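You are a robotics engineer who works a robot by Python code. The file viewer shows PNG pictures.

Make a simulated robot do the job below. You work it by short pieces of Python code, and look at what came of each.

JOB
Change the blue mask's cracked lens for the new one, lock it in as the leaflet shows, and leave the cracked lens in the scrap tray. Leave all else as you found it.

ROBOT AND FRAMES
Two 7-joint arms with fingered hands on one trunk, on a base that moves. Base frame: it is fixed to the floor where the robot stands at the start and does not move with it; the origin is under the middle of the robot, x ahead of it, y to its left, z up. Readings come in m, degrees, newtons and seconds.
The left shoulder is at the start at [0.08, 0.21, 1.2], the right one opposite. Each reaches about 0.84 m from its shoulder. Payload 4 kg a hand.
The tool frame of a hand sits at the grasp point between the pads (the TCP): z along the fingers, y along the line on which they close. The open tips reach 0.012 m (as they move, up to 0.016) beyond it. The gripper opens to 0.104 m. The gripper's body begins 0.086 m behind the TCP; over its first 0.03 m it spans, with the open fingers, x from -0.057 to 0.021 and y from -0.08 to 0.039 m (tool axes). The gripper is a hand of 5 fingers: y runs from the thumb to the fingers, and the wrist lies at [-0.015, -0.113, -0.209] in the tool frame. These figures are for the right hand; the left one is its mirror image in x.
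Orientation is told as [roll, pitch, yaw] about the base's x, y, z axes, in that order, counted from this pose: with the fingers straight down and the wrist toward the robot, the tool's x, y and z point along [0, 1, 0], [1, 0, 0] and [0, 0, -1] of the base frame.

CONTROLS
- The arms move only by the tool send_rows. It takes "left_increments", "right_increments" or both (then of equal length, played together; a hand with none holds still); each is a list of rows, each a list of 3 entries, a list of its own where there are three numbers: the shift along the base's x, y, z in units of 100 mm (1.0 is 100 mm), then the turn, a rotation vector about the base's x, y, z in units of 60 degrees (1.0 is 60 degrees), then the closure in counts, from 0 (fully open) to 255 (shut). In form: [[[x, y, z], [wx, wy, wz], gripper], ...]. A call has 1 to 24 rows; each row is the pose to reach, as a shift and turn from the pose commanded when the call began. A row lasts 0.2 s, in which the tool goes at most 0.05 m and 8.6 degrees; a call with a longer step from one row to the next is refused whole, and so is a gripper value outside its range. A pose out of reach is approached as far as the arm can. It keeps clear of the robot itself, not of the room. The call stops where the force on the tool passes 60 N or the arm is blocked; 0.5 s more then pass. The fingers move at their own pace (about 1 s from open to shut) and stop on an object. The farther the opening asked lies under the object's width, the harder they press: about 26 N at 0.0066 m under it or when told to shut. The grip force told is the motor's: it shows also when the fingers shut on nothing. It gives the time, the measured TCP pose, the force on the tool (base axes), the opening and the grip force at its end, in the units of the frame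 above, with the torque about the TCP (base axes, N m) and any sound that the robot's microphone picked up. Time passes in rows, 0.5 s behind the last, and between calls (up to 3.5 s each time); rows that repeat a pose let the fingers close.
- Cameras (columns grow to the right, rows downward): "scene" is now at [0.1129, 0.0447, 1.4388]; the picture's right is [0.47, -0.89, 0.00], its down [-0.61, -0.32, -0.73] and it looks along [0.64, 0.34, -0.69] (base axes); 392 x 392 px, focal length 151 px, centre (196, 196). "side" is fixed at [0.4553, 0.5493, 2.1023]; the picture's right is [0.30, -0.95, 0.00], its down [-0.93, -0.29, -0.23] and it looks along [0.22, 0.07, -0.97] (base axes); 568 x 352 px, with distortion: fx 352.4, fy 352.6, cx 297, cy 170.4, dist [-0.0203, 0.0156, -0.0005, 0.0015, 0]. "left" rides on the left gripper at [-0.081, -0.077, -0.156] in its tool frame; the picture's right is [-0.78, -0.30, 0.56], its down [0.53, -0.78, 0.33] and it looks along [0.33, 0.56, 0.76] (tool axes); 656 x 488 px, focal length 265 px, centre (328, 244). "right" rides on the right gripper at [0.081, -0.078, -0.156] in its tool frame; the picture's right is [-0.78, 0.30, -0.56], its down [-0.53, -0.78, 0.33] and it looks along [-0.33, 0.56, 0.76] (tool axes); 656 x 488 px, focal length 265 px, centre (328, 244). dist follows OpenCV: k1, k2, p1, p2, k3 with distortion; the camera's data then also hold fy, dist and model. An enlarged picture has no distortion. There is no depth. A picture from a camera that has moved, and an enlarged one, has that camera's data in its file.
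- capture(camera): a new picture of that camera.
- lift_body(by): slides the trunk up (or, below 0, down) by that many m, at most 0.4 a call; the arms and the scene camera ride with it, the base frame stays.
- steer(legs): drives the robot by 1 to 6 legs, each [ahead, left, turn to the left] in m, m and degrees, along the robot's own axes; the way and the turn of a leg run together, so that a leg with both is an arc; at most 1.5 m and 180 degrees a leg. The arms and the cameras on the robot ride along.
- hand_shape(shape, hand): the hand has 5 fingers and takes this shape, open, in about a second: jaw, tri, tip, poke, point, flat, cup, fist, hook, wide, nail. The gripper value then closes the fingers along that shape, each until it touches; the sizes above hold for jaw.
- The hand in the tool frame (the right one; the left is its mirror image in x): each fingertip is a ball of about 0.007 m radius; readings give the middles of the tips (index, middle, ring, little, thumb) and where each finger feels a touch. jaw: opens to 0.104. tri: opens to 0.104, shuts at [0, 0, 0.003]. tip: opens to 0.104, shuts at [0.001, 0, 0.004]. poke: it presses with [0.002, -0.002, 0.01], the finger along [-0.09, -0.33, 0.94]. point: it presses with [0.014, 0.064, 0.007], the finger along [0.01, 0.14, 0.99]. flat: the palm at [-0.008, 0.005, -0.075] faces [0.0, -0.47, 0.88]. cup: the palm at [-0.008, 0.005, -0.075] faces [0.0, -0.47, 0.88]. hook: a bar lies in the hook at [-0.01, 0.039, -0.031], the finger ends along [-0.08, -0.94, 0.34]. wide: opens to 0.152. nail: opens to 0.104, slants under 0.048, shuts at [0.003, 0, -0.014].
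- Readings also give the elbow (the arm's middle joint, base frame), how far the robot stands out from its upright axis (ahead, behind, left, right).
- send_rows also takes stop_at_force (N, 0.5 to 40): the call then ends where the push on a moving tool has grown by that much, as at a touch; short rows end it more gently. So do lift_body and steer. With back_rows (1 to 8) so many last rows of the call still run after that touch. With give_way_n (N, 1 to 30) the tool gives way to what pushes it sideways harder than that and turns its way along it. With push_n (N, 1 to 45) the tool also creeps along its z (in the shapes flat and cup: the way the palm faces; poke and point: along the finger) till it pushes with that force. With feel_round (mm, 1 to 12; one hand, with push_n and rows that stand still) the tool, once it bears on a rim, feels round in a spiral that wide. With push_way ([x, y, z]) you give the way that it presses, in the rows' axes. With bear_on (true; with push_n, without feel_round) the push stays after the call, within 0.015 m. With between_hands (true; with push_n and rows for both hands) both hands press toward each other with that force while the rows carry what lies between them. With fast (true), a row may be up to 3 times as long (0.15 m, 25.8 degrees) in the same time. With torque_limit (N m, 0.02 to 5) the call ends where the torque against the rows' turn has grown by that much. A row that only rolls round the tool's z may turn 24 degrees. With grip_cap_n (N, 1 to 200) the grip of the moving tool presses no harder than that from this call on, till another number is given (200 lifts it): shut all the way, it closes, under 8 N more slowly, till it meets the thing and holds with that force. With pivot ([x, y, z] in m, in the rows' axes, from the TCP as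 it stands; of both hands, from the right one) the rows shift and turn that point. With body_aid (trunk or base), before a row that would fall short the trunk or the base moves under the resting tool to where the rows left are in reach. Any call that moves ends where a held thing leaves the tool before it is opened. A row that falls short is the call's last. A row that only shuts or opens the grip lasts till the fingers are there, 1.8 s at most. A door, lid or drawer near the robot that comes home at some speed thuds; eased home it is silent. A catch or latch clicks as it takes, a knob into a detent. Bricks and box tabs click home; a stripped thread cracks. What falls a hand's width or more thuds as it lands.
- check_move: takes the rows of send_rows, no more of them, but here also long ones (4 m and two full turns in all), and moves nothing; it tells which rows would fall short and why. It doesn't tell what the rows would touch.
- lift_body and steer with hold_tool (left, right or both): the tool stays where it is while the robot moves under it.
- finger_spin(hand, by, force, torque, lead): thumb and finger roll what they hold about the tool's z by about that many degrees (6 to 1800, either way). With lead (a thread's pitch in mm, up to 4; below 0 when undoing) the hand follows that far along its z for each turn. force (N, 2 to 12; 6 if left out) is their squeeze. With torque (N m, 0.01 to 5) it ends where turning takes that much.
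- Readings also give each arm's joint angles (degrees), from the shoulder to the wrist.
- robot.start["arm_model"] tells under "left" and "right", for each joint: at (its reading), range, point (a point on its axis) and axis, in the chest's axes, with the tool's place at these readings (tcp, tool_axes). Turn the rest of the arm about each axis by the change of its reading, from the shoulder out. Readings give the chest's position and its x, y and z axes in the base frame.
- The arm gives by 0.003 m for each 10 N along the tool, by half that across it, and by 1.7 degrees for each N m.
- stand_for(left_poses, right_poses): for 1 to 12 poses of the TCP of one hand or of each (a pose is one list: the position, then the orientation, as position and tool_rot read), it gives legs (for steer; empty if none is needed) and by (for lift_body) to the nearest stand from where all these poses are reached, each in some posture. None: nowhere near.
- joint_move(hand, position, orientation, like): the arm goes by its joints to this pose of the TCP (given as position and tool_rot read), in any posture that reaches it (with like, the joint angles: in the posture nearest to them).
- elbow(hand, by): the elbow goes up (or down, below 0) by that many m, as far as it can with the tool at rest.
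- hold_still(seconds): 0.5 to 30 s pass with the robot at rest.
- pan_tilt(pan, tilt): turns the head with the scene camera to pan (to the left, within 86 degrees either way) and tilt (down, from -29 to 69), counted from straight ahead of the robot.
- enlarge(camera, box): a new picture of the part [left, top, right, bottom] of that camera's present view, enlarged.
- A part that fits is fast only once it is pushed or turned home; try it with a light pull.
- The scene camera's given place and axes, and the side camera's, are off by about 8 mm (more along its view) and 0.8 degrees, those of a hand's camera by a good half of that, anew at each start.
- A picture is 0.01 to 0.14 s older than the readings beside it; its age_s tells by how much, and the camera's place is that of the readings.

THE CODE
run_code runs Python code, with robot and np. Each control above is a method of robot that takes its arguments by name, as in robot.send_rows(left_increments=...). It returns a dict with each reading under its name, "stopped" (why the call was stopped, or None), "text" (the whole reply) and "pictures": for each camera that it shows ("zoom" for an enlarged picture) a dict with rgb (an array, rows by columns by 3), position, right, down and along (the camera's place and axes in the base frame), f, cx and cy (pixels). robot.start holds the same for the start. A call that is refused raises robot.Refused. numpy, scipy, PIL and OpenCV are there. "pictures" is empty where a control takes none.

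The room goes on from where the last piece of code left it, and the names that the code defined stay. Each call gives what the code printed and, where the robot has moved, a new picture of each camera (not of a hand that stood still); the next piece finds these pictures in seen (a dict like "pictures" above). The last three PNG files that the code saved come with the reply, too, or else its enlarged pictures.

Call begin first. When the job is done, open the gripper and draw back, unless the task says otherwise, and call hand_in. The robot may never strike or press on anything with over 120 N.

Request:
begin()

```text
The code runs in /workdir/runs/start0.
clock: 0.0
left_position: [0.4046, 0.4339, 1.1558]
left_tool_rot: [0.0, 0.2, 0.0]
left_force: [-0.2, -0.2, -0.3]
left_torque: [0.02, 0.01, 0.02]
left_opening: 0.1039
left_gripper_force: 0.0
left_shape: jaw
left_fingertips: [[-0.0064, 0.0589, 0.0031], [0.0104, 0.0585, 0.0038], [0.0278, 0.06, -0.0009], [0.0435, 0.057, -0.0193], [-0.0004, -0.0591, 0.0025]]
left_joint angles: [72.4, 73.8, -27.7, 99.6, 68.5, -115.4, 3.8]
left_elbow: [0.1556, 0.4823, 1.0998]
right_position: [0.4685, 0.0144, 1.0969]
right_tool_rot: [-0.1, 0.1, 0.0]
right_force: [-0.2, 0.6, -0.1]
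right_torque: [0.0, -0.02, -0.02]
right_opening: 0.1034
right_gripper_force: 0.2
right_shape: jaw
right_fingertips: [[0.0061, 0.058, 0.003], [-0.0114, 0.0584, 0.0045], [-0.0283, 0.0595, -0.0008], [-0.043, 0.0574, -0.0194], [-0.0003, -0.0587, 0.002]]
right_joint angles: [-54.8, 60.6, 22.3, 99.3, -45.7, -114.0, 2.3]
right_elbow: [0.2175, 0.0004, 1.0366]
trunk travel left (down, up): [-0.575, 0.265]
robot x, y, heading: [0.0007, -0.0014, -0.2]
stands out: [0.545, 0.27, 0.548, 0.298]
chest position: [0.0033, 0.0021, 1.1992]
chest axes: [[1.0, 0.0, -0.0021], [0.0, 1.0, -0.0019], [0.0021, 0.0019, 1.0]]
head pan, tilt: [27.7, 43.3]
at 0 s; pictures: scene, right, left, side
```

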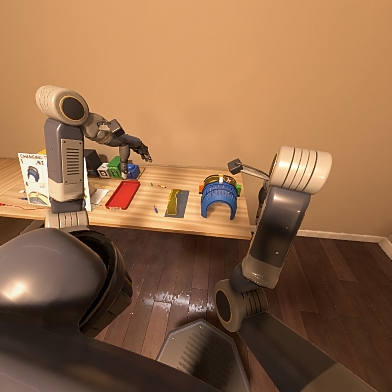

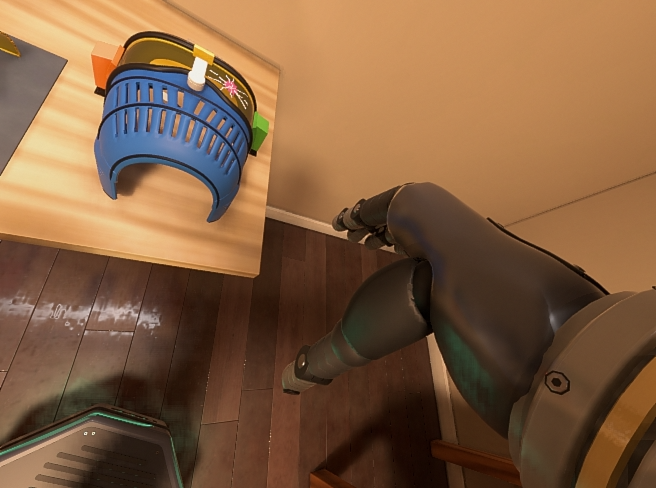

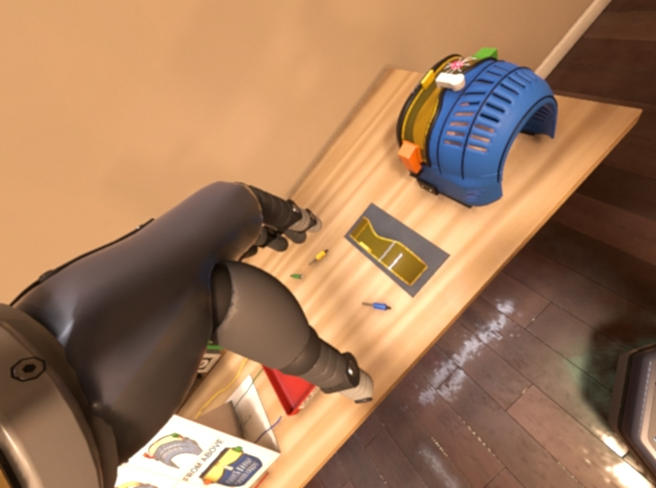

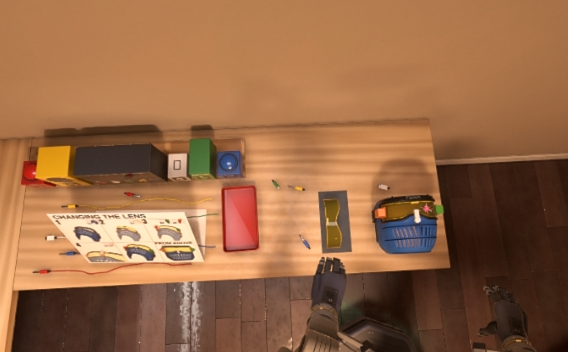

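```python
from PIL import Image
import cv2
print(robot.start.keys())
r=robot.enlarge(camera="side", box=[40,195,215,275])
print(r.keys()); z=r['pictures']['zoom']; print(z['rgb'].shape, {k:v for k,v in z.items() if k!='rgb'})
Image.fromarray(z['rgb']).save('leaf.png')
r=robot.enlarge(camera="side", box=[360,175,460,265])
Image.fromarray(r['pictures']['zoom']['rgb']).save('mask.png')
r=robot.enlarge(camera="right", box=[70,10,290,230])
Image.fromarray(r['pictures']['zoom']['rgb']).save('mask2.png')
print(robot.start['arm_model'])
```

```text
dict_keys(['stopped', 'text', 'clock', 'left_position', 'left_tool_rot', 'left_force', 'left_torque', 'left_opening', 'left_gripper_force', 'left_shape', 'left_fingertips', 'left_joint angles', 'left_elbow', 'right_position', 'right_tool_rot', 'right_force', 'right_torque', 'right_opening', 'right_gripper_force', 'right_shape', 'right_fingertips', 'right_joint angles', 'right_elbow', 'trunk travel left (down, up)', 'robot x, y, heading', 'stands out', 'chest position', 'chest axes', 'head pan, tilt', 'pictures', 'arm_model'])
dict_keys(['stopped', 'text', '3.20 times; it has an f, cx and cy of its own', 'pictures'])
(351, 568, 3) {'position': array([0.4553, 0.5493, 2.1023]), 'right': array([ 0.3023, -0.9532,  0.    ]), 'down': array([-0.928 , -0.2943, -0.2287]), 'along': array([ 0.218 ,  0.0691, -0.9735]), 'f': 1127.5, 'cx': 830.8, 'cy': -33.0, 'age_s': 0.063}
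{'left': {'at': [72.35, 73.84, -27.73, 99.61, 68.51, -115.36, 3.83], 'range': [[-107.0, 107.0], [-66.0, 124.0], [-147.0, 147.0], [2.0, 147.0], [-164.0, 164.0], [-115.0, 115.0], [-172.0, 172.0]], 'point': [[0.0773, 0.2076, 0.0707], [0.0774, 0.2077, 0.0007], [0.1037, 0.2902, -0.0242], [0.1547, 0.4806, -0.0992], [0.1914, 0.4563, -0.0115], [0.2853, 0.4437, 0.1691], [0.3275, 0.4438, 0.1133]], 'axis': [[-0.0021, -0.0019, 1.0], [0.9529, -0.3032, 0.0015], [-0.2918, -0.9158, 0.276], [0.8052, -0.3909, -0.446], [-0.4604, 0.062, -0.8856], [-0.0528, -0.9977, -0.0424], [-0.6036, -0.0019, 0.7973]], 'slides': [False, False, False, False, False, False, False], 'tcp': [0.3992, 0.4291, -0.0399], 'tool_axes': [[-0.0004, 1.0, 0.0021], [1.0, 0.0004, 0.0022], [0.0022, 0.0021, -1.0]]}, 'right': {'at': [-54.81, 60.6, 22.28, 99.27, -45.73, -114.0, 2.31], 'range': [[-107.0, 107.0], [-66.0, 124.0], [-147.0, 147.0], [2.0, 147.0], [-164.0, 164.0], [-115.0, 115.0], [-172.0, 172.0]], 'point': [[0.0773, -0.2124, 0.0699], [0.0774, -0.2123, -0.0001], [0.1227, -0.1481, -0.0441], [0.217, -0.0014, -0.1628], [0.2514, -0.0127, -0.0717], [0.3496, -0.0056, 0.1069], [0.3919, -0.0055, 0.0512]], 'axis': [[0.0021, 0.0019, -1.0], [0.8173, -0.5763, 0.0006], [0.5031, 0.7129, -0.4885], [0.6497, -0.6847, -0.3302], [0.4814, 0.0345, 0.8758], [0.0323, -0.9992, 0.0216], [0.6043, 0.0023, -0.7967]], 'slides': [False, False, False, False, False, False, False], 'tcp': [0.4638, 0.01, -0.1019], 'tool_axes': [[-0.0001, 1.0, 0.0028], [1.0, 0.0001, 0.0031], [0.0031, 0.0028, -1.0]]}}
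at 0 s; pictures: leaf.png, mask.png, mask2.png
```

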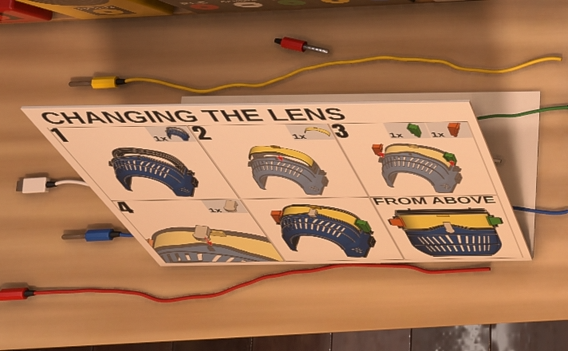

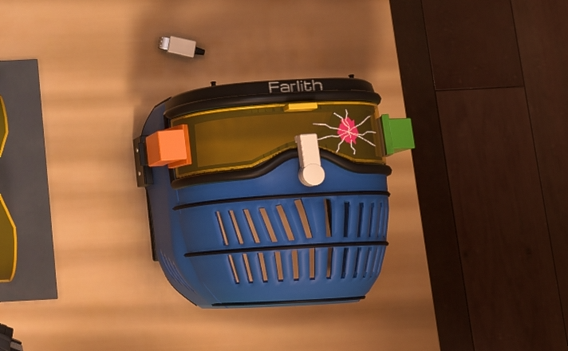

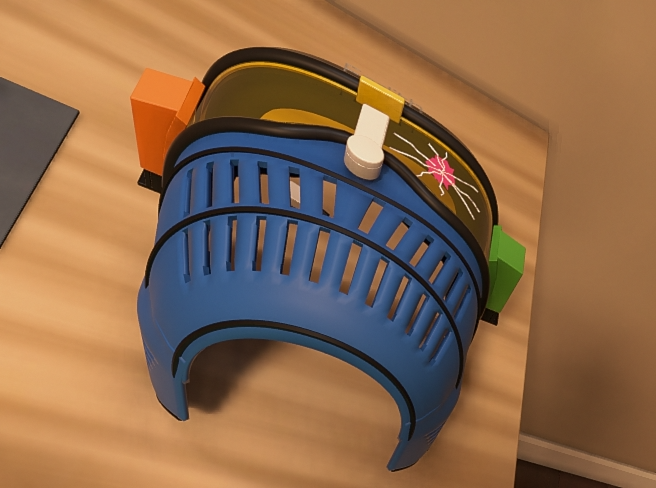

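```python
def zoom(cam, box, name):
    r=robot.enlarge(camera=cam, box=[int(b) for b in box]); z=r['pictures']['zoom']
    Image.fromarray(z['rgb']).save(name); return z
zoom('side',[45,205,135,265],'a.png')
zoom('side',[115,205,210,265],'b.png')
zoom('scene',[10,145,75,210],'c.png')
```

```text
at 0 s; pictures: a.png, b.png, c.png
```

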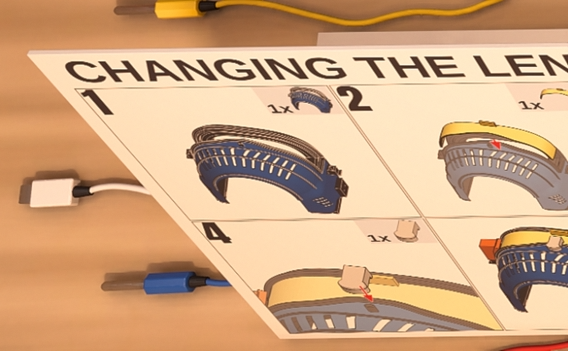

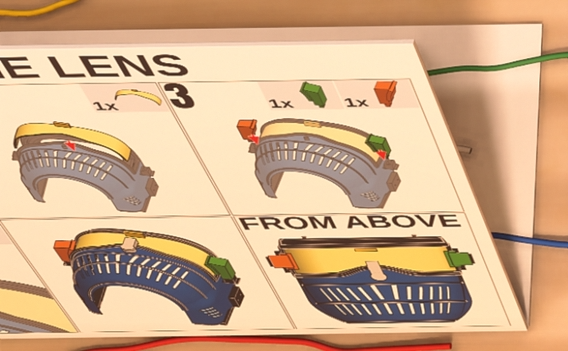

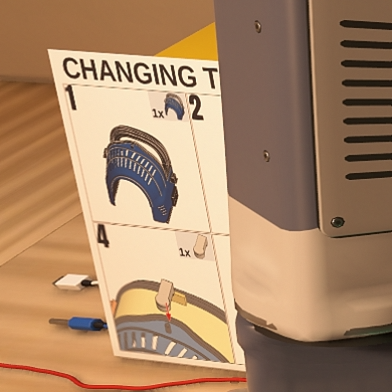

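```python
from scipy.spatial.transform import Rotation as Rot
np.set_printoptions(precision=4, suppress=True)
R0=np.array([[0,1,0],[1,0,0],[0,0,-1.]]).T
def rpy2R(rpy): return Rot.from_euler('xyz',rpy,degrees=True).as_matrix()@R0
def R2rpy(R): return Rot.from_matrix(R@R0.T).as_euler('xyz',degrees=True)
def ray(p,u,v):
    f=p['f']; fy=p.get('fy',f)
    if p.get('dist') is not None:
        K=np.array([[f,0,p['cx']],[0,fy,p['cy']],[0,0,1.]])
        x,y=cv2.undistortPoints(np.array([[[u,v]]],float),K,np.array(p['dist'],float))[0,0]
    else: x=(u-p['cx'])/f; y=(v-p['cy'])/fy
    d=np.array(p['right'])*x+np.array(p['down'])*y+np.array(p['along'])
    return np.array(p['position'],float), d/np.linalg.norm(d)
def onz(p,u,v,z):
    o,d=ray(p,u,v); return o+d*(z-o[2])/d[2]
def tri(*obs):
    A=np.zeros((3,3));b=np.zeros(3);rs=[]
    for p,u,v in obs:
        o,d=ray(p,u,v);M=np.eye(3)-np.outer(d,d);A+=M;b+=M@o;rs.append((o,M))
    X=np.linalg.solve(A,b)
    return X,[round(float(np.linalg.norm(M@(X-o))),4) for o,M in rs]
def proj(p,X):
    d=np.array(X,float)-np.array(p['position'])
    z=d@np.array(p['along'])
    return np.array([p['cx']+p['f']*(d@np.array(p['right']))/z, p['cy']+p.get('fy',p['f'])*(d@np.array(p['down']))/z])
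S=robot.start['pictures']
print({k:{a:b for a,b in v.items() if a!='rgb'} for k,v in S.items()})
print('table corner near right',tri((S['right'],259,276),(S['left'],641,109),(S['side'],450,267)))
print('table corner far right',tri((S['right'],280,67),(S['left'],389,67),(S['side'],429,119)))
print('white',tri((S['right'],196,80),(S['left'],457,81),(S['side'],417.5,219.5)))
print('orange',tri((S['right'],104,50),(S['left'],410,152),(S['side'],380,212.5)))
print('green',tri((S['right'],263,123),(S['left'],488,52),(S['side'],439,209)))
print('cloth corner',tri((S['right'],67,61),(S['left'],372,203),(S['side'],346,190)))
for n,u,v in [('leafTL',47,214),('leafTR',184,212),('leafBL',89,262),('leafBR',203,261),('tray',222,187),('tray',256,186),('tray',259,249),('tray',224,252),('lens',332,199),('lens',334,247)]:
    print(n,onz(S['side'],u,v,0.75))
```

```text
{'scene': {'position': array([0.1129, 0.0447, 1.4388]), 'right': array([ 0.4652, -0.8852,  0.0007]), 'down': array([-0.6091, -0.3207, -0.7254]), 'along': array([ 0.6423,  0.337 , -0.6883]), 'f': 151.0, 'cx': 196.0, 'cy': 196.0, 'age_s': 0.021}, 'right': {'position': array([0.391 , 0.0942, 1.2526]), 'right': array([ 0.2969, -0.7749,  0.558 ]), 'down': array([-0.7773, -0.5355, -0.33  ]), 'along': array([ 0.5546, -0.3358, -0.7614]), 'f': 265.2, 'cx': 328.0, 'cy': 244.0, 'age_s': 0.051}, 'left': {'position': array([0.3268, 0.3524, 1.3115]), 'right': array([-0.2969, -0.7765, -0.5559]), 'down': array([-0.778 ,  0.5341, -0.3306]), 'along': array([ 0.5537,  0.3342, -0.7627]), 'f': 265.2, 'cx': 328.0, 'cy': 244.0, 'age_s': 0.047}, 'side': {'position': array([0.4553, 0.5493, 2.1023]), 'right': array([ 0.3023, -0.9532,  0.    ]), 'down': array([-0.928 , -0.2943, -0.2287]), 'along': array([ 0.218 ,  0.0691, -0.9735]), 'f': 352.4, 'cx':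 297.0, 'cy': 170.4, 'fy': 352.6, 'dist': array([-0.0203,  0.0156, -0.0005,  0.0015,  0.    ]), 'model': 'radial', 'age_s': 0.063}}
table corner near right (array([0.5753, 0.0022, 0.7933]), [0.0046, 0.0033, 0.0076])
table corner far right (array([1.1   , 0.2051, 0.8013]), [0.0045, 0.008, 0.0048])
white (array([0.6677, 0.2141, 0.9917]), [0.001, 0.0046, 0.0055])
orange (array([0.6641, 0.3188, 0.9366]), [0.0038, 0.0085, 0.0083])
green (array([0.7311, 0.1364, 0.9441]), [0.0039, 0.0075, 0.009])
cloth corner (array([0.7356, 0.438 , 0.784 ]), [0.0009, 0.0051, 0.005])
leafTL [0.3007 1.5144 0.75  ]
leafTR [0.4699 1.0103 0.75  ]
leafBL [0.1868 1.2816 0.75  ]
leafBR [0.3212 0.8748 0.75  ]
tray [0.6061 0.9044 0.75  ]
tray [0.6501 0.779  0.75  ]
tray [0.4263 0.6898 0.75  ]
tray [0.376  0.8113 0.75  ]
lens [0.6908 0.4819 0.75  ]
lens [0.5186 0.4237 0.75  ]
at 0 s; pictures: none, as the robot has not moved
```

```python
ST={'last':robot.start}
GR={'left':0,'right':0}
def upd(r):
    if 'left_position' in r: ST['last']=r
    return r
def pose(h):
    r=ST['last']; return np.array(r[h+'_position'],float), rpy2R(r[h+'_tool_rot'])
def brief(r,hs=('left','right')):
    print('stopped:',r.get('stopped'),'| t',r.get('clock'))
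    for h in hs:
        print(' ',h,'pos',r[h+'_position'],'rot',r[h+'_tool_rot'],'F',r[h+'_force'],'T',r[h+'_torque'],'open',r[h+'_opening'],'gf',r[h+'_gripper_force'])
    known=set(robot.start.keys())
    for k,v in r.items():
        if k not in known: print('   +',k,':',v)
def mkrows(h,pos=None,R=None,grip=None,step=0.04,ang=7.5,n=None,hold=0):
    p0,Rc=pose(h)
    dp=np.zeros(3) if pos is None else np.array(pos,float)-p0
    w=np.zeros(3) if R is None else Rot.from_matrix(R@Rc.T).as_rotvec(degrees=True)
    if n is None: n=int(max(1,np.ceil(np.linalg.norm(dp)/step),np.ceil(np.linalg.norm(w)/ang)))
    g=GR[h] if grip is None else grip
    rows=[[list(map(float,dp*10*(i+1)/n)),list(map(float,w/60*(i+1)/n)),int(g)] for i in range(n)]
    return rows+[rows[-1]]*hold
def move(h,pos=None,R=None,grip=None,step=0.04,ang=7.5,hold=0,quiet=False,**kw):
    while True:
        rows=mkrows(h,pos,R,grip,step,ang,hold=hold)
        last=len(rows)<=24
        r=upd(robot.send_rows(**{h+'_increments':rows[:24]},**kw))
        if grip is not None: GR[h]=grip
        if last or r['stopped']: break
    if not quiet: brief(r,(h,))
    return r
def rel(h,d,**kw):
    d=np.array(d,float); p0,_=pose(h); return move(h,p0+d,**kw)
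def check(h,pos,R):
    rows=mkrows(h,pos,R,step=0.1,ang=15)
    r=robot.check_move(**{h+'_increments':rows}); print(r['text']); return r
def cap(cam,name=None):
    r=robot.capture(camera=cam); p=r['pictures'][cam]
    if name: Image.fromarray(p['rgb']).save(name)
    return p
r=upd(robot.steer(legs=[[0,0,21]])); print(r['text'])
r=upd(robot.pan_tilt(pan=55,tilt=28)); print(r['text'])
```

```text
clock: 1.7
left_position: [0.2245, 0.5484, 1.1554]
left_tool_rot: [-0.1, 0.1, 20.9]
left_force: [0.3, 0.0, 0.1]
left_torque: [0.0, -0.05, 0.0]
left_opening: 0.1039
left_gripper_force: 0.1
left_shape: jaw
left_fingertips: [[-0.0064, 0.0589, 0.0031], [0.0104, 0.0585, 0.0038], [0.0278, 0.06, -0.0009], [0.0435, 0.057, -0.0193], [-0.0004, -0.0591, 0.0025]]
left_joint angles: [72.2, 73.9, -27.8, 99.5, 68.5, -115.4, 3.9]
left_elbow: [-0.0252, 0.5071, 1.0997]
right_position: [0.434, 0.1803, 1.096]
right_tool_rot: [-0.1, 0.2, 20.9]
right_force: [-0.8, 0.1, 0.2]
right_torque: [-0.01, 0.0, -0.02]
right_opening: 0.1034
right_gripper_force: 0.0
right_shape: jaw
right_fingertips: [[0.0061, 0.058, 0.003], [-0.0114, 0.0584, 0.0045], [-0.0283, 0.0595, -0.0008], [-0.043, 0.0574, -0.0194], [-0.0003, -0.0587, 0.002]]
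right_joint angles: [-54.7, 60.6, 22.3, 99.3, -45.7, -114.0, 2.3]
right_elbow: [0.2039, 0.0805, 1.0332]
trunk travel left (down, up): [-0.575, 0.265]
robot x, y, heading: [-0.0018, -0.0015, 20.7]
stands out: [0.545, 0.27, 0.547, 0.298]
chest position: [0.0029, 0.0025, 1.1992]
chest axes: [[0.9342, 0.3567, -0.0025], [-0.3567, 0.9342, -0.0014], [0.0018, 0.0022, 1.0]]
head pan, tilt: [27.7, 43.3]
clock: 3.0
left_position: [0.2236, 0.5503, 1.1565]
left_tool_rot: [-0.1, 0.1, 20.9]
left_force: [0.4, 0.5, 0.0]
left_torque: [-0.02, -0.01, 0.0]
left_opening: 0.1039
left_gripper_force: 0.0
left_shape: jaw
left_fingertips: [[-0.0064, 0.0589, 0.0031], [0.0104, 0.0585, 0.0038], [0.0278, 0.06, -0.0009], [0.0435, 0.057, -0.0193], [-0.0004, -0.0591, 0.0025]]
left_joint angles: [72.3, 73.9, -27.7, 99.5, 68.5, -115.4, 3.8]
left_elbow: [-0.0252, 0.5071, 1.0997]
right_position: [0.4327, 0.1797, 1.0958]
right_tool_rot: [-0.1, 0.1, 20.9]
right_force: [-0.6, 0.0, 0.3]
right_torque: [0.01, 0.02, 0.03]
right_opening: 0.1034
right_gripper_force: 0.2
right_shape: jaw
right_fingertips: [[0.0061, 0.058, 0.003], [-0.0114, 0.0584, 0.0045], [-0.0283, 0.0595, -0.0008], [-0.043, 0.0574, -0.0194], [-0.0003, -0.0587, 0.002]]
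right_joint angles: [-54.8, 60.6, 22.3, 99.3, -45.7, -114.1, 2.3]
right_elbow: [0.2046, 0.0804, 1.0361]
trunk travel left (down, up): [-0.575, 0.265]
robot x, y, heading: [-0.0018, -0.0015, 20.7]
stands out: [0.544, 0.27, 0.548, 0.298]
chest position: [0.0019, 0.0029, 1.1993]
chest axes: [[0.9343, 0.3565, -0.0021], [-0.3565, 0.9343, -0.0019], [0.0013, 0.0025, 1.0]]
head pan, tilt: [55.0, 27.9]
at 3 s; pictures: scene, right, left, side
```

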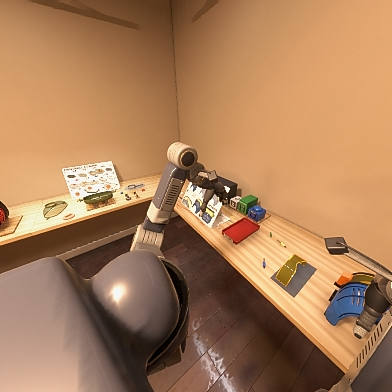

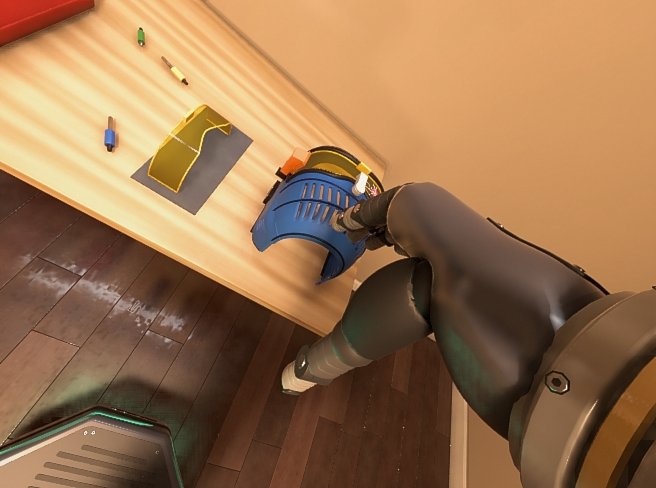

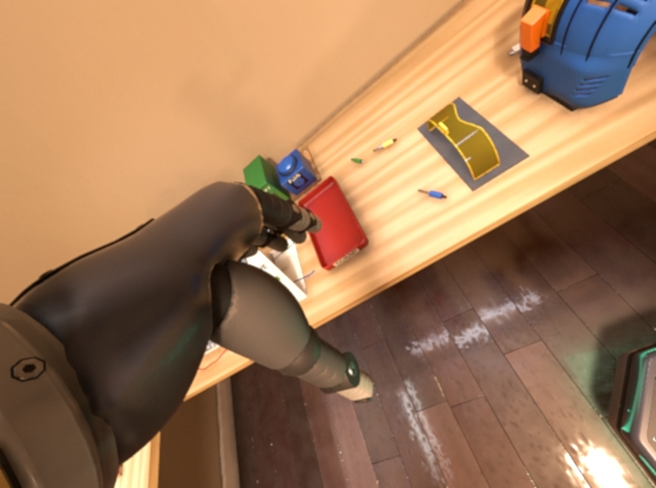

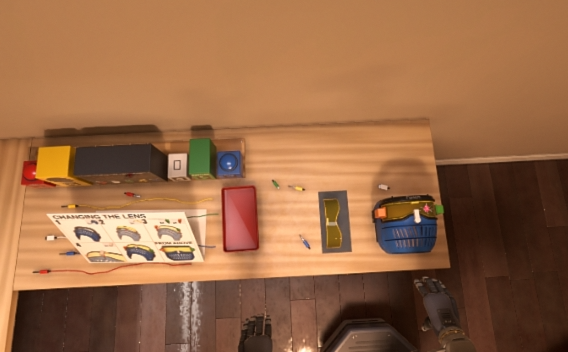

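```python
CAM={'left':dict(p=np.array([-0.081,-0.077,-0.156]),right=np.array([-0.78,-0.30,0.56]),down=np.array([0.53,-0.78,0.33]),along=np.array([0.33,0.56,0.76])),
     'right':dict(p=np.array([0.081,-0.078,-0.156]),right=np.array([-0.78,0.30,-0.56]),down=np.array([-0.53,-0.78,0.33]),along=np.array([-0.33,0.56,0.76]))}
for h in CAM:
    P,R=pose(h); c=seen[h]
    CAM[h]=dict(p=R.T@(c['position']-P),right=R.T@c['right'],down=R.T@c['down'],along=R.T@c['along']); print(h,CAM[h])
def camat(h,P,R):
    c=CAM[h]; return dict(position=P+R@c['p'],right=R@c['right'],down=R@c['down'],along=R@c['along'],f=265.2,cx=328,cy=244)
print(tri((S['side'],47,214),(S['scene'],18,153)))
L=[(0.36,1.27,1.05),(0.42,0.9,1.05),(0.2,1.25,0.8),(0.33,0.87,0.8)]
for rpy in [(0,0,60),(0,0,75),(0,0,90),(0,-15,75)]:
    c=camat('left',np.array([0.12,0.62,1.15]),rpy2R(rpy)); print(rpy,c['position'],[proj(c,x).round() for x in L])
check('left',[0.12,0.62,1.15],rpy2R((0,0,75)))
zoom('left',[290,165,390,285],'a.png');
```

```text
left {'p': array([-0.0829, -0.0777, -0.1555]), 'right': array([-0.7768, -0.2966,  0.5555]), 'down': array([ 0.5346, -0.7768,  0.3329]), 'along': array([0.3328, 0.5556, 0.7619])}
right {'p': array([ 0.0814, -0.0783, -0.1563]), 'right': array([-0.7764,  0.295 , -0.5571]), 'down': array([-0.5339, -0.7775,  0.3324]), 'along': array([-0.3351,  0.5555,  0.7611])}
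(array([0.3379, 1.3157, 1.0244]), [0.0061, 0.0061])
(0, 0, 60) [0.1529 0.5112 1.3055] [array([235.,  89.]), array([347.,  65.]), array([275., 191.]), array([389., 189.])]
(0, 0, 75) [0.1799 0.5235 1.3055] [array([285.,  32.]), array([410.,  26.]), array([309., 152.]), array([426., 174.])]
(0, 0, 90) [0.2029 0.5423 1.3055] [array([351., -30.]), array([497., -11.]), array([351., 115.]), array([471., 166.])]
(0, -15, 75) [0.1702 0.4871 1.2801] [array([332.,  98.]), array([438.,  85.]), array([345., 198.]), array([458., 220.])]
every row is in reach
left fingertips at the last pose, as now bent (base frame): [[0.14, 0.672, 1.148], [0.124, 0.677, 1.147], [0.108, 0.682, 1.151], [0.093, 0.683, 1.17], [0.104, 0.56, 1.149]]
at 3 s; pictures: scene, side, a.png
```

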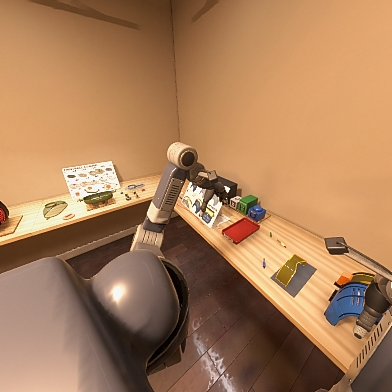

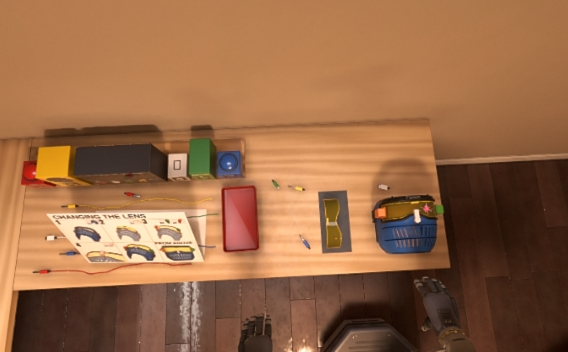

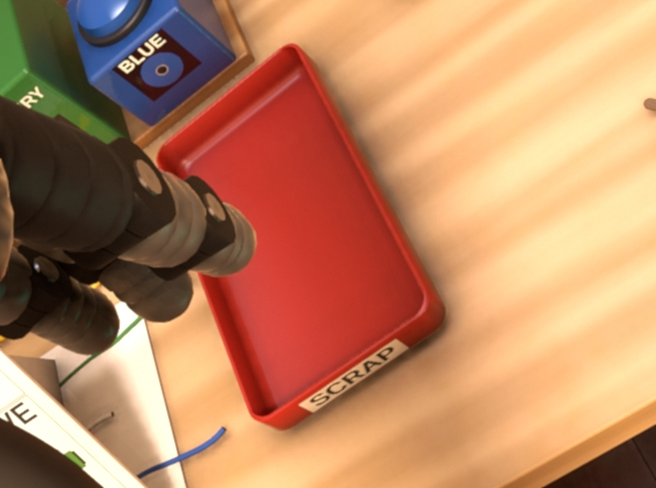

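```python
for P,rpy in [((0.05,0.85,1.12),(0,-20,65)),((0.05,0.80,1.12),(0,-20,70))]:
    c=camat('left',np.array(P),rpy2R(rpy)); print(rpy,c['position'],[proj(c,x).round() for x in L]); check('left',P,rpy2R(rpy))
r=move('left',(0.05,0.82,1.13),rpy2R((0,-20,68)))
print(r['left_joint angles'])
```

```text
(0, -20, 65) [0.0718 0.7006 1.2396] [array([363., 112.]), array([583.,  39.]), array([379., 235.]), array([589., 248.])]
every row is in reach
left fingertips at the last pose, as now bent (base frame): [[0.078, 0.895, 1.138], [0.063, 0.903, 1.137], [0.048, 0.91, 1.142], [0.03, 0.908, 1.158], [0.026, 0.798, 1.099]]
(0, -20, 70) [0.0847 0.653  1.2396] [array([369., 100.]), array([568.,  39.]), array([381., 221.]), array([571., 240.])]
every row is in reach
left fingertips at the last pose, as now bent (base frame): [[0.074, 0.847, 1.138], [0.058, 0.854, 1.137], [0.042, 0.86, 1.142], [0.025, 0.856, 1.158], [0.031, 0.746, 1.099]]
stopped: None | t 5.9
  left pos [0.0478, 0.8155, 1.1307] rot [-0.2, -20.0, 68.0] F [-0.1, 0.9, -0.7] T [-0.01, 0.0, 0.03] open 0.1039 gf 0.1
   + left joints allow a turn about the tool's z of : [90.0, -140.0]
[89.9, 66.0, -25.8, 78.4, 39.2, -79.4, -3.2]
at 6 s; pictures: scene, left, side
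```

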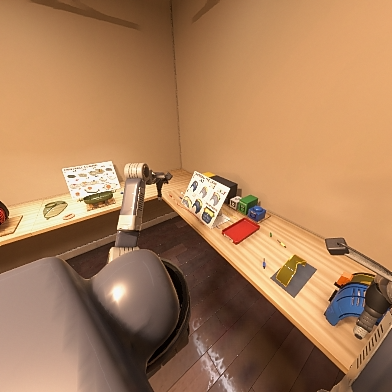

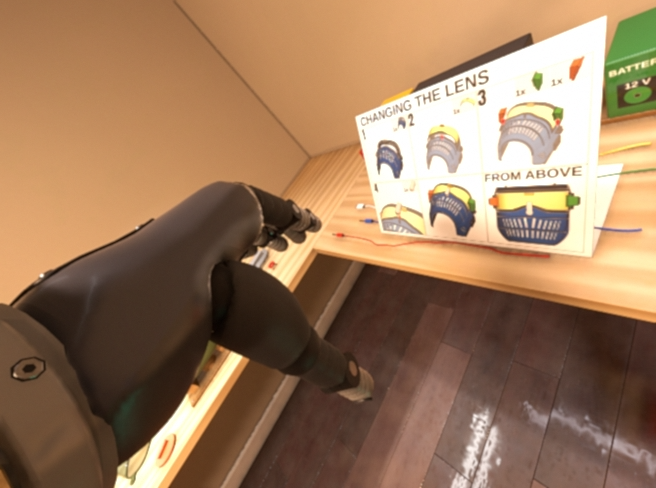

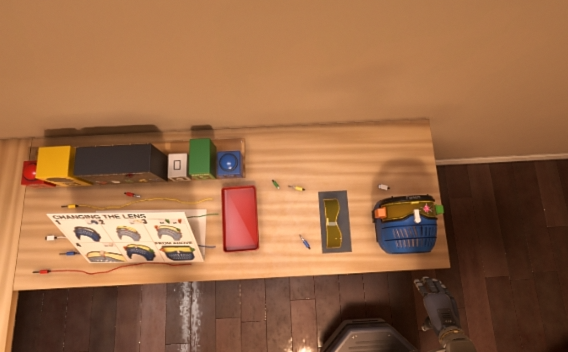

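```python
zoom('left',[355,95,485,192],'a.png');zoom('left',[465,55,610,165],'b.png');zoom('left',[370,160,490,250],'c.png')
```

```text
at 6 s; pictures: a.png, b.png, c.png
```

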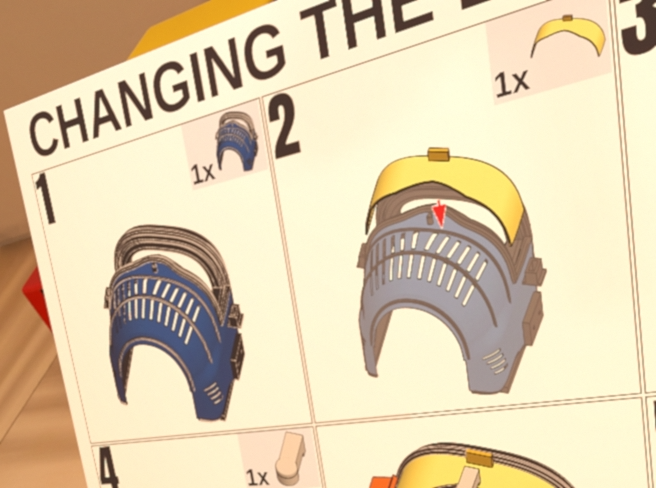

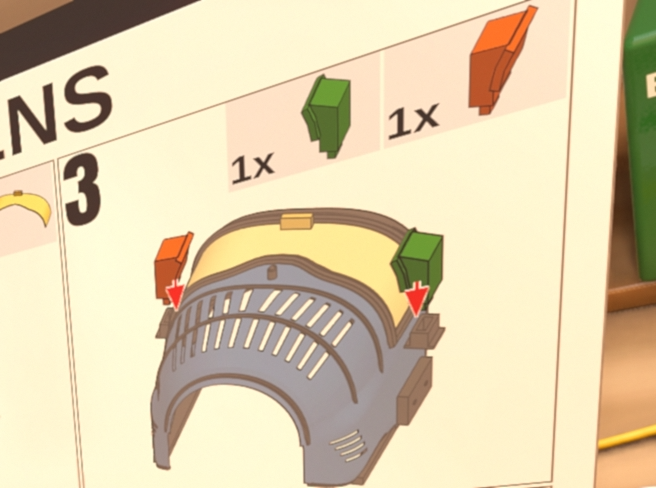

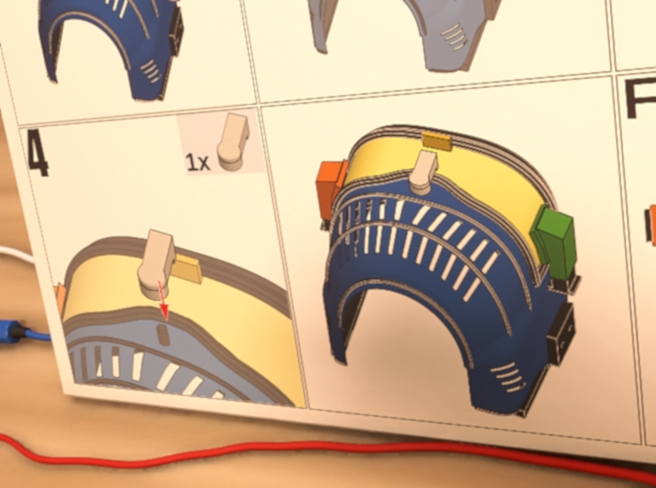

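```python
zoom('left',[478,160,598,250],'a.png');zoom('left',[350,110,440,185],'b.png');zoom('left',[368,170,448,240],'c.png')
```

```text
at 6 s; pictures: a.png, b.png, c.png
```

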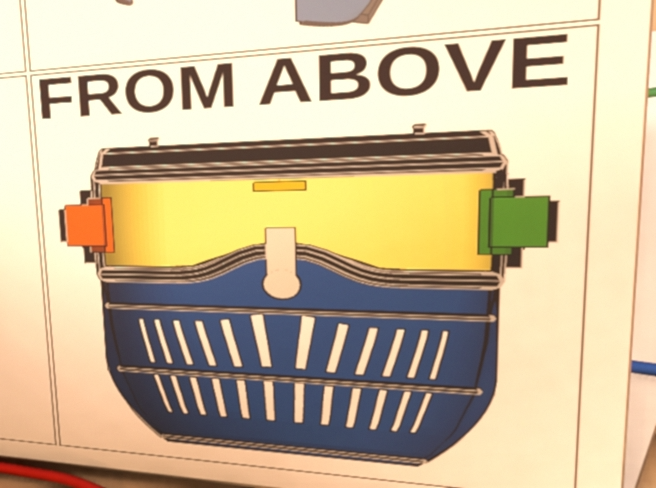

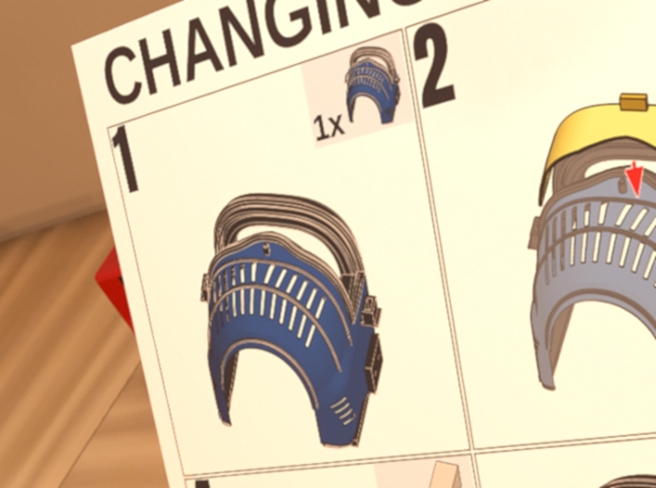

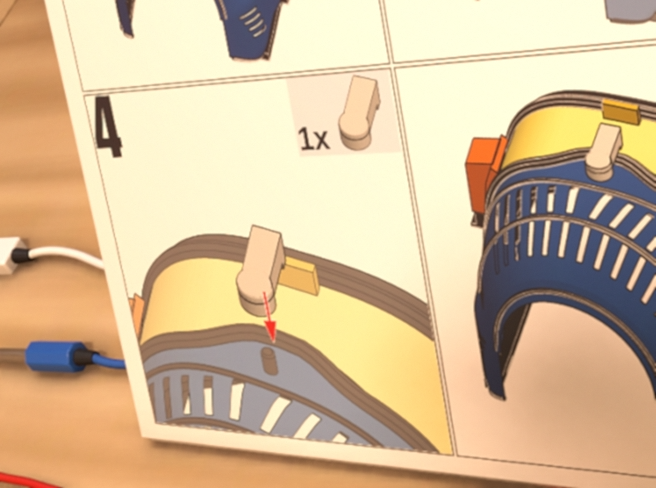

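```python
YT=21.0
def Rz(a): return Rot.from_euler('z',a,degrees=True).as_matrix()
def Rx(a): return Rot.from_euler('x',a,degrees=True).as_matrix()
def Ry(a): return Rot.from_euler('y',a,degrees=True).as_matrix()
RT=Rz(YT)
def T2B(p): return RT@np.array(p,float)
def B2T(p): return RT.T@np.array(p,float)
r=move('left',T2B((0.40,0.25,1.13)),rpy2R((0,0,21)))
r=upd(robot.lift_body(by=0.15)); brief(r)
r=move('right',T2B((0.40,-0.25,1.26)),rpy2R((0,0,21)))
r=upd(robot.steer(legs=[[0.13,0.0,0]])); brief(r)
r=upd(robot.pan_tilt(pan=0,tilt=50)); print(r['text'])
```

```text
stopped: None | t 9.0
  left pos [0.2857, 0.3799, 1.1316] rot [0.3, 0.2, 20.9] F [-0.7, 0.1, 0.6] T [0.01, -0.01, -0.01] open 0.1039 gf 0.0
   + left joints allow a turn about the tool's z of : [130.0, -20.0]
stopped: None | t 11.5
  left pos [0.2857, 0.3795, 1.2798] rot [0.1, 0.1, 20.9] F [-0.4, 1.2, -1.2] T [0.02, 0.02, 0.01] open 0.1039 gf 0.1
  right pos [0.4337, 0.1797, 1.2447] rot [-0.1, 0.1, 20.9] F [0.8, -0.3, -0.2] T [-0.02, 0.03, -0.01] open 0.1034 gf 0.1
stopped: None | t 14.0
  right pos [0.4624, -0.092, 1.2604] rot [-0.1, 0.1, 20.9] F [-0.2, 0.4, -1.0] T [-0.02, -0.01, 0.02] open 0.1037 gf 0.1
   + right joints allow a turn about the tool's z of : [150.0, 0.0]
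stopped: None | t 16.0
  left pos [0.4068, 0.4276, 1.2796] rot [0.1, 0.2, 21.0] F [0.1, -0.6, -0.2] T [0.0, 0.04, -0.01] open 0.1039 gf 0.0
  right pos [0.5847, -0.0439, 1.2601] rot [-0.1, 0.1, 21.0] F [-0.3, 0.0, -0.5] T [0.03, 0.01, 0.05] open 0.1037 gf 0.0
clock: 17.6
left_position: [0.405, 0.4259, 1.2809]
left_tool_rot: [0.1, 0.2, 21.0]
left_force: [-0.1, 0.1, -0.8]
left_torque: [0.02, -0.01, -0.03]
left_opening: 0.1039
left_gripper_force: 0.1
left_shape: jaw
left_fingertips: [[-0.0064, 0.0589, 0.0031], [0.0104, 0.0585, 0.0038], [0.0278, 0.06, -0.0009], [0.0435, 0.057, -0.0193], [-0.0004, -0.0591, 0.0025]]
left_joint angles: [71.4, 91.2, -52.8, 122.6, 82.2, -97.0, 47.6]
left_elbow: [0.0918, 0.5682, 1.3495]
right_position: [0.5823, -0.0442, 1.2604]
right_tool_rot: [-0.1, 0.0, 21.0]
right_force: [-0.4, 0.0, 0.2]
right_torque: [0.02, 0.01, 0.01]
right_opening: 0.1037
right_gripper_force: 0.2
right_shape: jaw
right_fingertips: [[0.0061, 0.058, 0.003], [-0.0114, 0.0584, 0.0045], [-0.0283, 0.0595, -0.0008], [-0.043, 0.0574, -0.0194], [-0.0003, -0.0587, 0.002]]
right_joint angles: [-48.4, 99.3, 62.2, 125.1, -77.3, -98.7, -74.2]
right_elbow: [0.3605, 0.164, 1.3924]
trunk travel left (down, up): [-0.73, 0.11]
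robot x, y, heading: [0.1205, 0.0455, 20.8]
stands out: [0.478, 0.27, 0.572, 0.312]
chest position: [0.1233, 0.0495, 1.355]
chest axes: [[0.9338, 0.3578, -0.002], [-0.3578, 0.9338, -0.0012], [0.0015, 0.0018, 1.0]]
head pan, tilt: [0.0, 50.1]
at 18 s; pictures: scene, right, left, side
```

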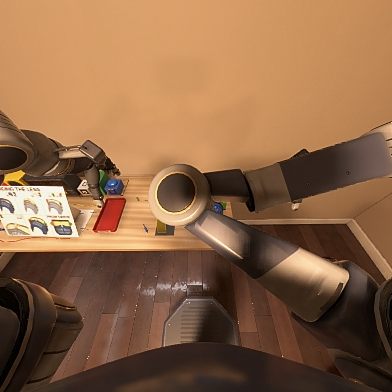

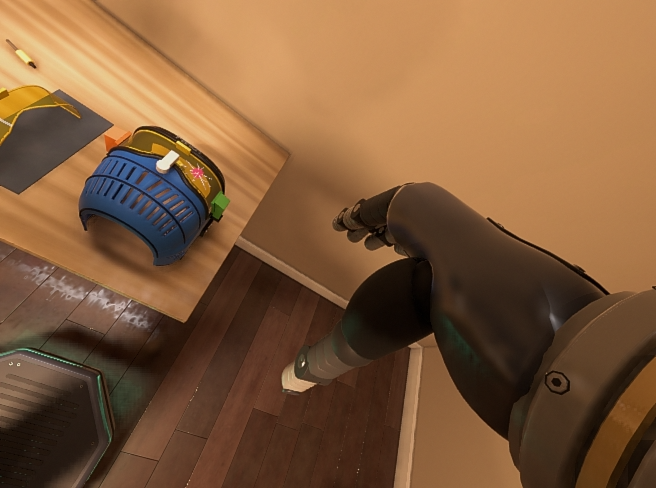

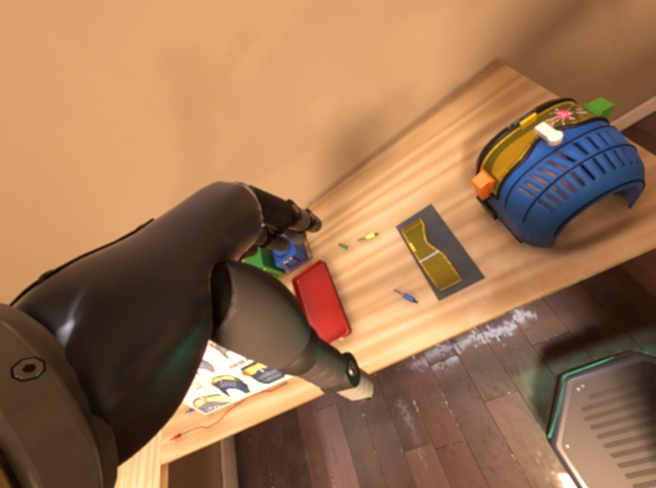

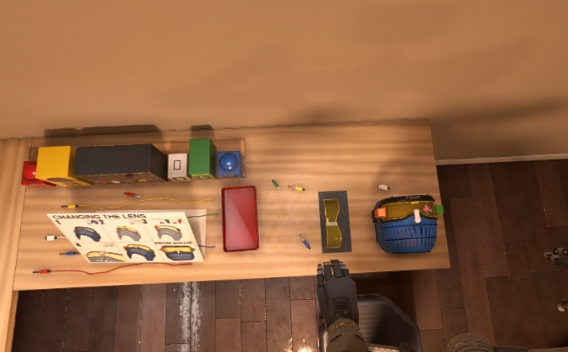

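```python
from scipy.optimize import least_squares
AM=robot.start['arm_model']
def chest():
    r=ST['last']; return np.array(r['chest position'],float), np.array(r['chest axes'],float).T
def fk(h,q,ch=None):
    m=AM[h]; Rr=np.eye(3); t=np.zeros(3); pts=[]
    for i in range(7):
        a=np.array(m['axis'][i]); a=a/np.linalg.norm(a); p=np.array(m['point'][i])
        pts.append(Rr@p+t)
        Ri=Rot.from_rotvec(a*np.radians(q[i]-m['at'][i])).as_matrix()
        t=Rr@(p-Ri@p)+t; Rr=Rr@Ri
    P=Rr@np.array(m['tcp'])+t; R=Rr@np.array(m['tool_axes']).T
    cp,cR=chest() if ch is None else ch
    return cp+cR@P, cR@R, [cp+cR@x for x in pts]
for h in ('left','right'):
    P,R,pts=fk(h,ST['last'][h+'_joint angles']); print(P,R2rpy(R),pts[3],pose(h)[0])
def ik(h,P,R,q0,ch=None,w=0.0005):
    rg=np.array(AM[h]['range']); q0=np.clip(np.array(q0,float),rg[:,0]+0.5,rg[:,1]-0.5)
    def res(q):
        p,r,_=fk(h,q,ch)
        return np.r_[(p-P)*10,Rot.from_matrix(r@R.T).as_rotvec()*2,np.radians(q-q0)*w]
    s=least_squares(res,q0,bounds=(rg[:,0],rg[:,1]))
    return s.x, np.linalg.norm(s.fun[:6])
def iks(h,P,R,n=25,ch=None,show=True):
    rg=np.array(AM[h]['range']); out=[]; rng=np.random.default_rng(0)
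    for i in range(n):
        q,e=ik(h,P,R,rng.uniform(rg[:,0]*0.8,rg[:,1]*0.8),ch)
        if e<0.01:
            mg=np.min(np.minimum(q-rg[:,0],rg[:,1]-q)); out.append((mg,q,B2T(fk(h,q,ch)[2][3])))
    out.sort(key=lambda x:-x[0])
    if show:
        for mg,q,e in out[:10]: print(round(mg),q.round(),e.round(2))
    return out
o=iks('right',T2B((0.62,-0.2,1.12)),rpy2R((0,0,21)))
print(); o=iks('right',T2B((0.72,-0.04,1.0)),rpy2R((0,0,21)))
print(); o=iks('right',T2B((0.72,-0.04,1.0)),rpy2R((0,0,111)))
```

```text
[0.4044 0.4247 1.283 ] [ 0.2737 -0.1084 21.0101] [0.093  0.5705 1.3496] [0.405  0.4259 1.2809]
[ 0.5824 -0.0456  1.2622] [-0.0062 -0.021  20.9432] [0.3599 0.1637 1.3945] [ 0.5823 -0.0442  1.2604]
34 [-56.  78.  88. 113. -48. -76. -58.] [0.36 0.04 1.29]
32 [ 57.  68. -81. 113.  44. -83.  50.] [ 0.35 -0.45  1.24]
32 [-56.  77.  88. 113. 132.  77. 122.] [0.36 0.04 1.29]
23 [-51.  54.  70. 113. -34. -92. -40.] [ 0.35 -0.01  1.17]
20 [  53.   56.  -71.  113. -144.   91. -140.] [ 0.34 -0.42  1.18]
18 [ 46.  44. -58. 113.  27. -97.  29.] [ 0.34 -0.37  1.13]
16 [  53.  108. -109.  113. -120.   50. -104.] [ 0.36 -0.45  1.45]
15 [ -40.   40.   52.  113.  -22. -100.  -26.] [ 0.34 -0.08  1.12]
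14 [ -35.   37.   44.  113.  -18. -101.  -21.] [ 0.34 -0.1   1.11]
13 [  33.   35.  -40.  113.   17. -102.   17.] [ 0.34 -0.31  1.1 ]

49 [-52.  43.  53.  75. -34. -66.   0.] [ 0.32 -0.05  1.13]
49 [-52.  43.  53.  75. -34. -66.   0.] [ 0.32 -0.05  1.13]
49 [-52.  43.  53.  75. -34. -66.   0.] [ 0.32 -0.05  1.13]
48 [-59.  51.  69.  75. -42. -60.  -8.] [ 0.31 -0.    1.16]
46 [-61.  71.  96.  75. -58. -45. -24.] [0.33 0.05 1.26]
43 [-36.  35.  23.  75. -22. -72.  13.] [ 0.33 -0.11  1.1 ]
42 [-32.  34.  16.  75. -19. -73.  15.] [ 0.34 -0.13  1.1 ]
42 [-29.  34.  12.  75. -18. -73.  17.] [ 0.34 -0.13  1.09]
40 [ 11.  44. -55.  76.  10. -75.  44.] [ 0.4  -0.26  1.13]
39 [  2.  38. -37.  76.   1. -76.  36.] [ 0.38 -0.23  1.11]

39 [ 15.  76. -98.  41. -56.  62. 103.] [ 0.49 -0.3   1.29]
33 [  6.  57. -36.  41.  65. -82. -75.] [ 0.45 -0.25  1.18]
29 [   2.   55.  -22.   41. -126.   86.  103.] [ 0.45 -0.22  1.17]
29 [  1.  55. -20.  41.  53. -86. -78.] [ 0.45 -0.22  1.17]
28 [  0.  55. -18.  41.  51. -87. -78.] [ 0.44 -0.22  1.17]
28 [ -27.   75.   95.   41.  -48.  -87. -110.] [ 0.46 -0.06  1.28]
27 [  12.   85. -120.   41.  -29.   56.   95.] [ 0.5  -0.29  1.34]
26 [-28.  74.  91.  41. 136.  89.  71.] [ 0.46 -0.06  1.27]
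26 [ -3.  54.  -8.  41.  43. -89. -80.] [ 0.44 -0.2   1.16]
25 [ -27.   71.   84.   41.  -37.  -90. -107.] [ 0.45 -0.06  1.26]
at 18 s; pictures: none, as the robot has not moved
```

```python
def jmove(h,P,R,like=None,quiet=False):
    kw={} if like is None else {'like':[float(x) for x in like]}
    r=upd(robot.joint_move(hand=h,position=[float(x) for x in P],orientation=[float(x) for x in R2rpy(R)],**kw))
    if not quiet: brief(r,(h,)); print(r[h+'_joint angles'],B2T(r[h+'_elbow']))
    return r
r=jmove('right',T2B((0.62,-0.24,1.16)),rpy2R((0,0,21)),like=[53,56,-71,113,36,-91,40])
```

```text
stopped: None | t 22.7
  right pos [0.665, -0.0013, 1.1592] rot [0.1, 0.1, 21.1] F [0.3, -0.2, 0.1] T [0.02, 0.01, 0.01] open 0.1037 gf 0.0
[56.3, 59.7, -62.6, 112.7, 44.1, -94.5, 33.6] [ 0.3344 -0.4305  1.1968]
at 23 s; pictures: scene, right, side
```

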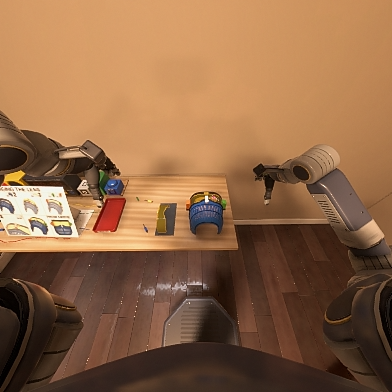

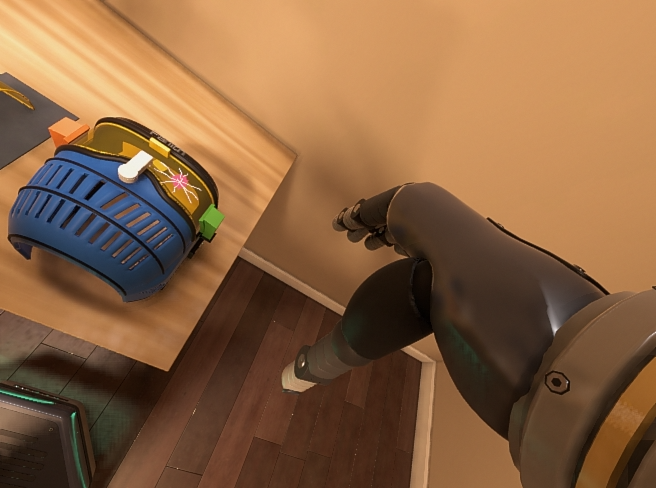

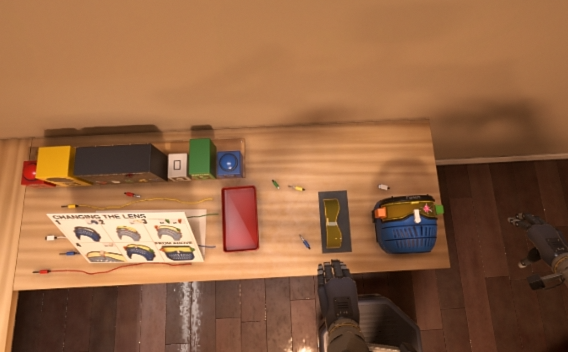

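```python
V={}
def curcam(h):
    P,R=pose(h); return camat(h,P,R)
def look(h,X,half,name):
    if h in CAM: c=curcam(h); W,H=656,488
    else: c=cap(h); H,W=c['rgb'].shape[:2]
    uv=proj(c,X); dep=(np.array(X)-c['position'])@c['along']
    hw=max(c['f']*half/dep, W/12); hh=hw*H/W
    hw=min(hw,W/2); hh=min(hh,H/2)
    cx=np.clip(uv[0],hw,W-hw); cy=np.clip(uv[1],hh,H-hh)
    z=zoom(h,[round(cx-hw),round(cy-hh),round(cx+hw),round(cy+hh)],name+'.png')
    z=dict(z); z['cam']=h
    if h in CAM: z['P'],z['R']=pose(h)
    V[name]=z; return z
def keep(h,name):
    z=dict(cap(h,name+'.png')); z['cam']=h
    if h in CAM: z['P'],z['R']=pose(h)
    V[name]=z; return z
WH=np.array([0.6677,0.2141,0.9917]); OR=np.array([0.6641,0.3188,0.9366]); GN=np.array([0.7311,0.1364,0.9441])
look('right',(WH+OR+GN)/3-[0,0,0.02],0.17,'r0')
r=move('right',T2B((0.71,-0.20,1.06)),rpy2R((0,0,21)),hold=2)
look('right',GN-[0,0,0.02],0.06,'r1g'); look('right',WH+T2B((0.02,0,0)),0.06,'r1w')
```

```text
stopped: None | t 24.1
  right pos [0.734, 0.0661, 1.0603] rot [0.0, 0.1, 21.1] F [-0.3, -0.2, -0.1] T [-0.03, 0.0, 0.0] open 0.1037 gf 0.0
   + left_mean force : [-0.19, 0.06, -0.12]
   + right_mean force : [0.29, 0.45, -0.39]
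   + right joints allow a turn about the tool's z of : [140.0, -130.0]
at 24 s; pictures: scene, right, side, r0.png, r1g.png, r1w.png
```

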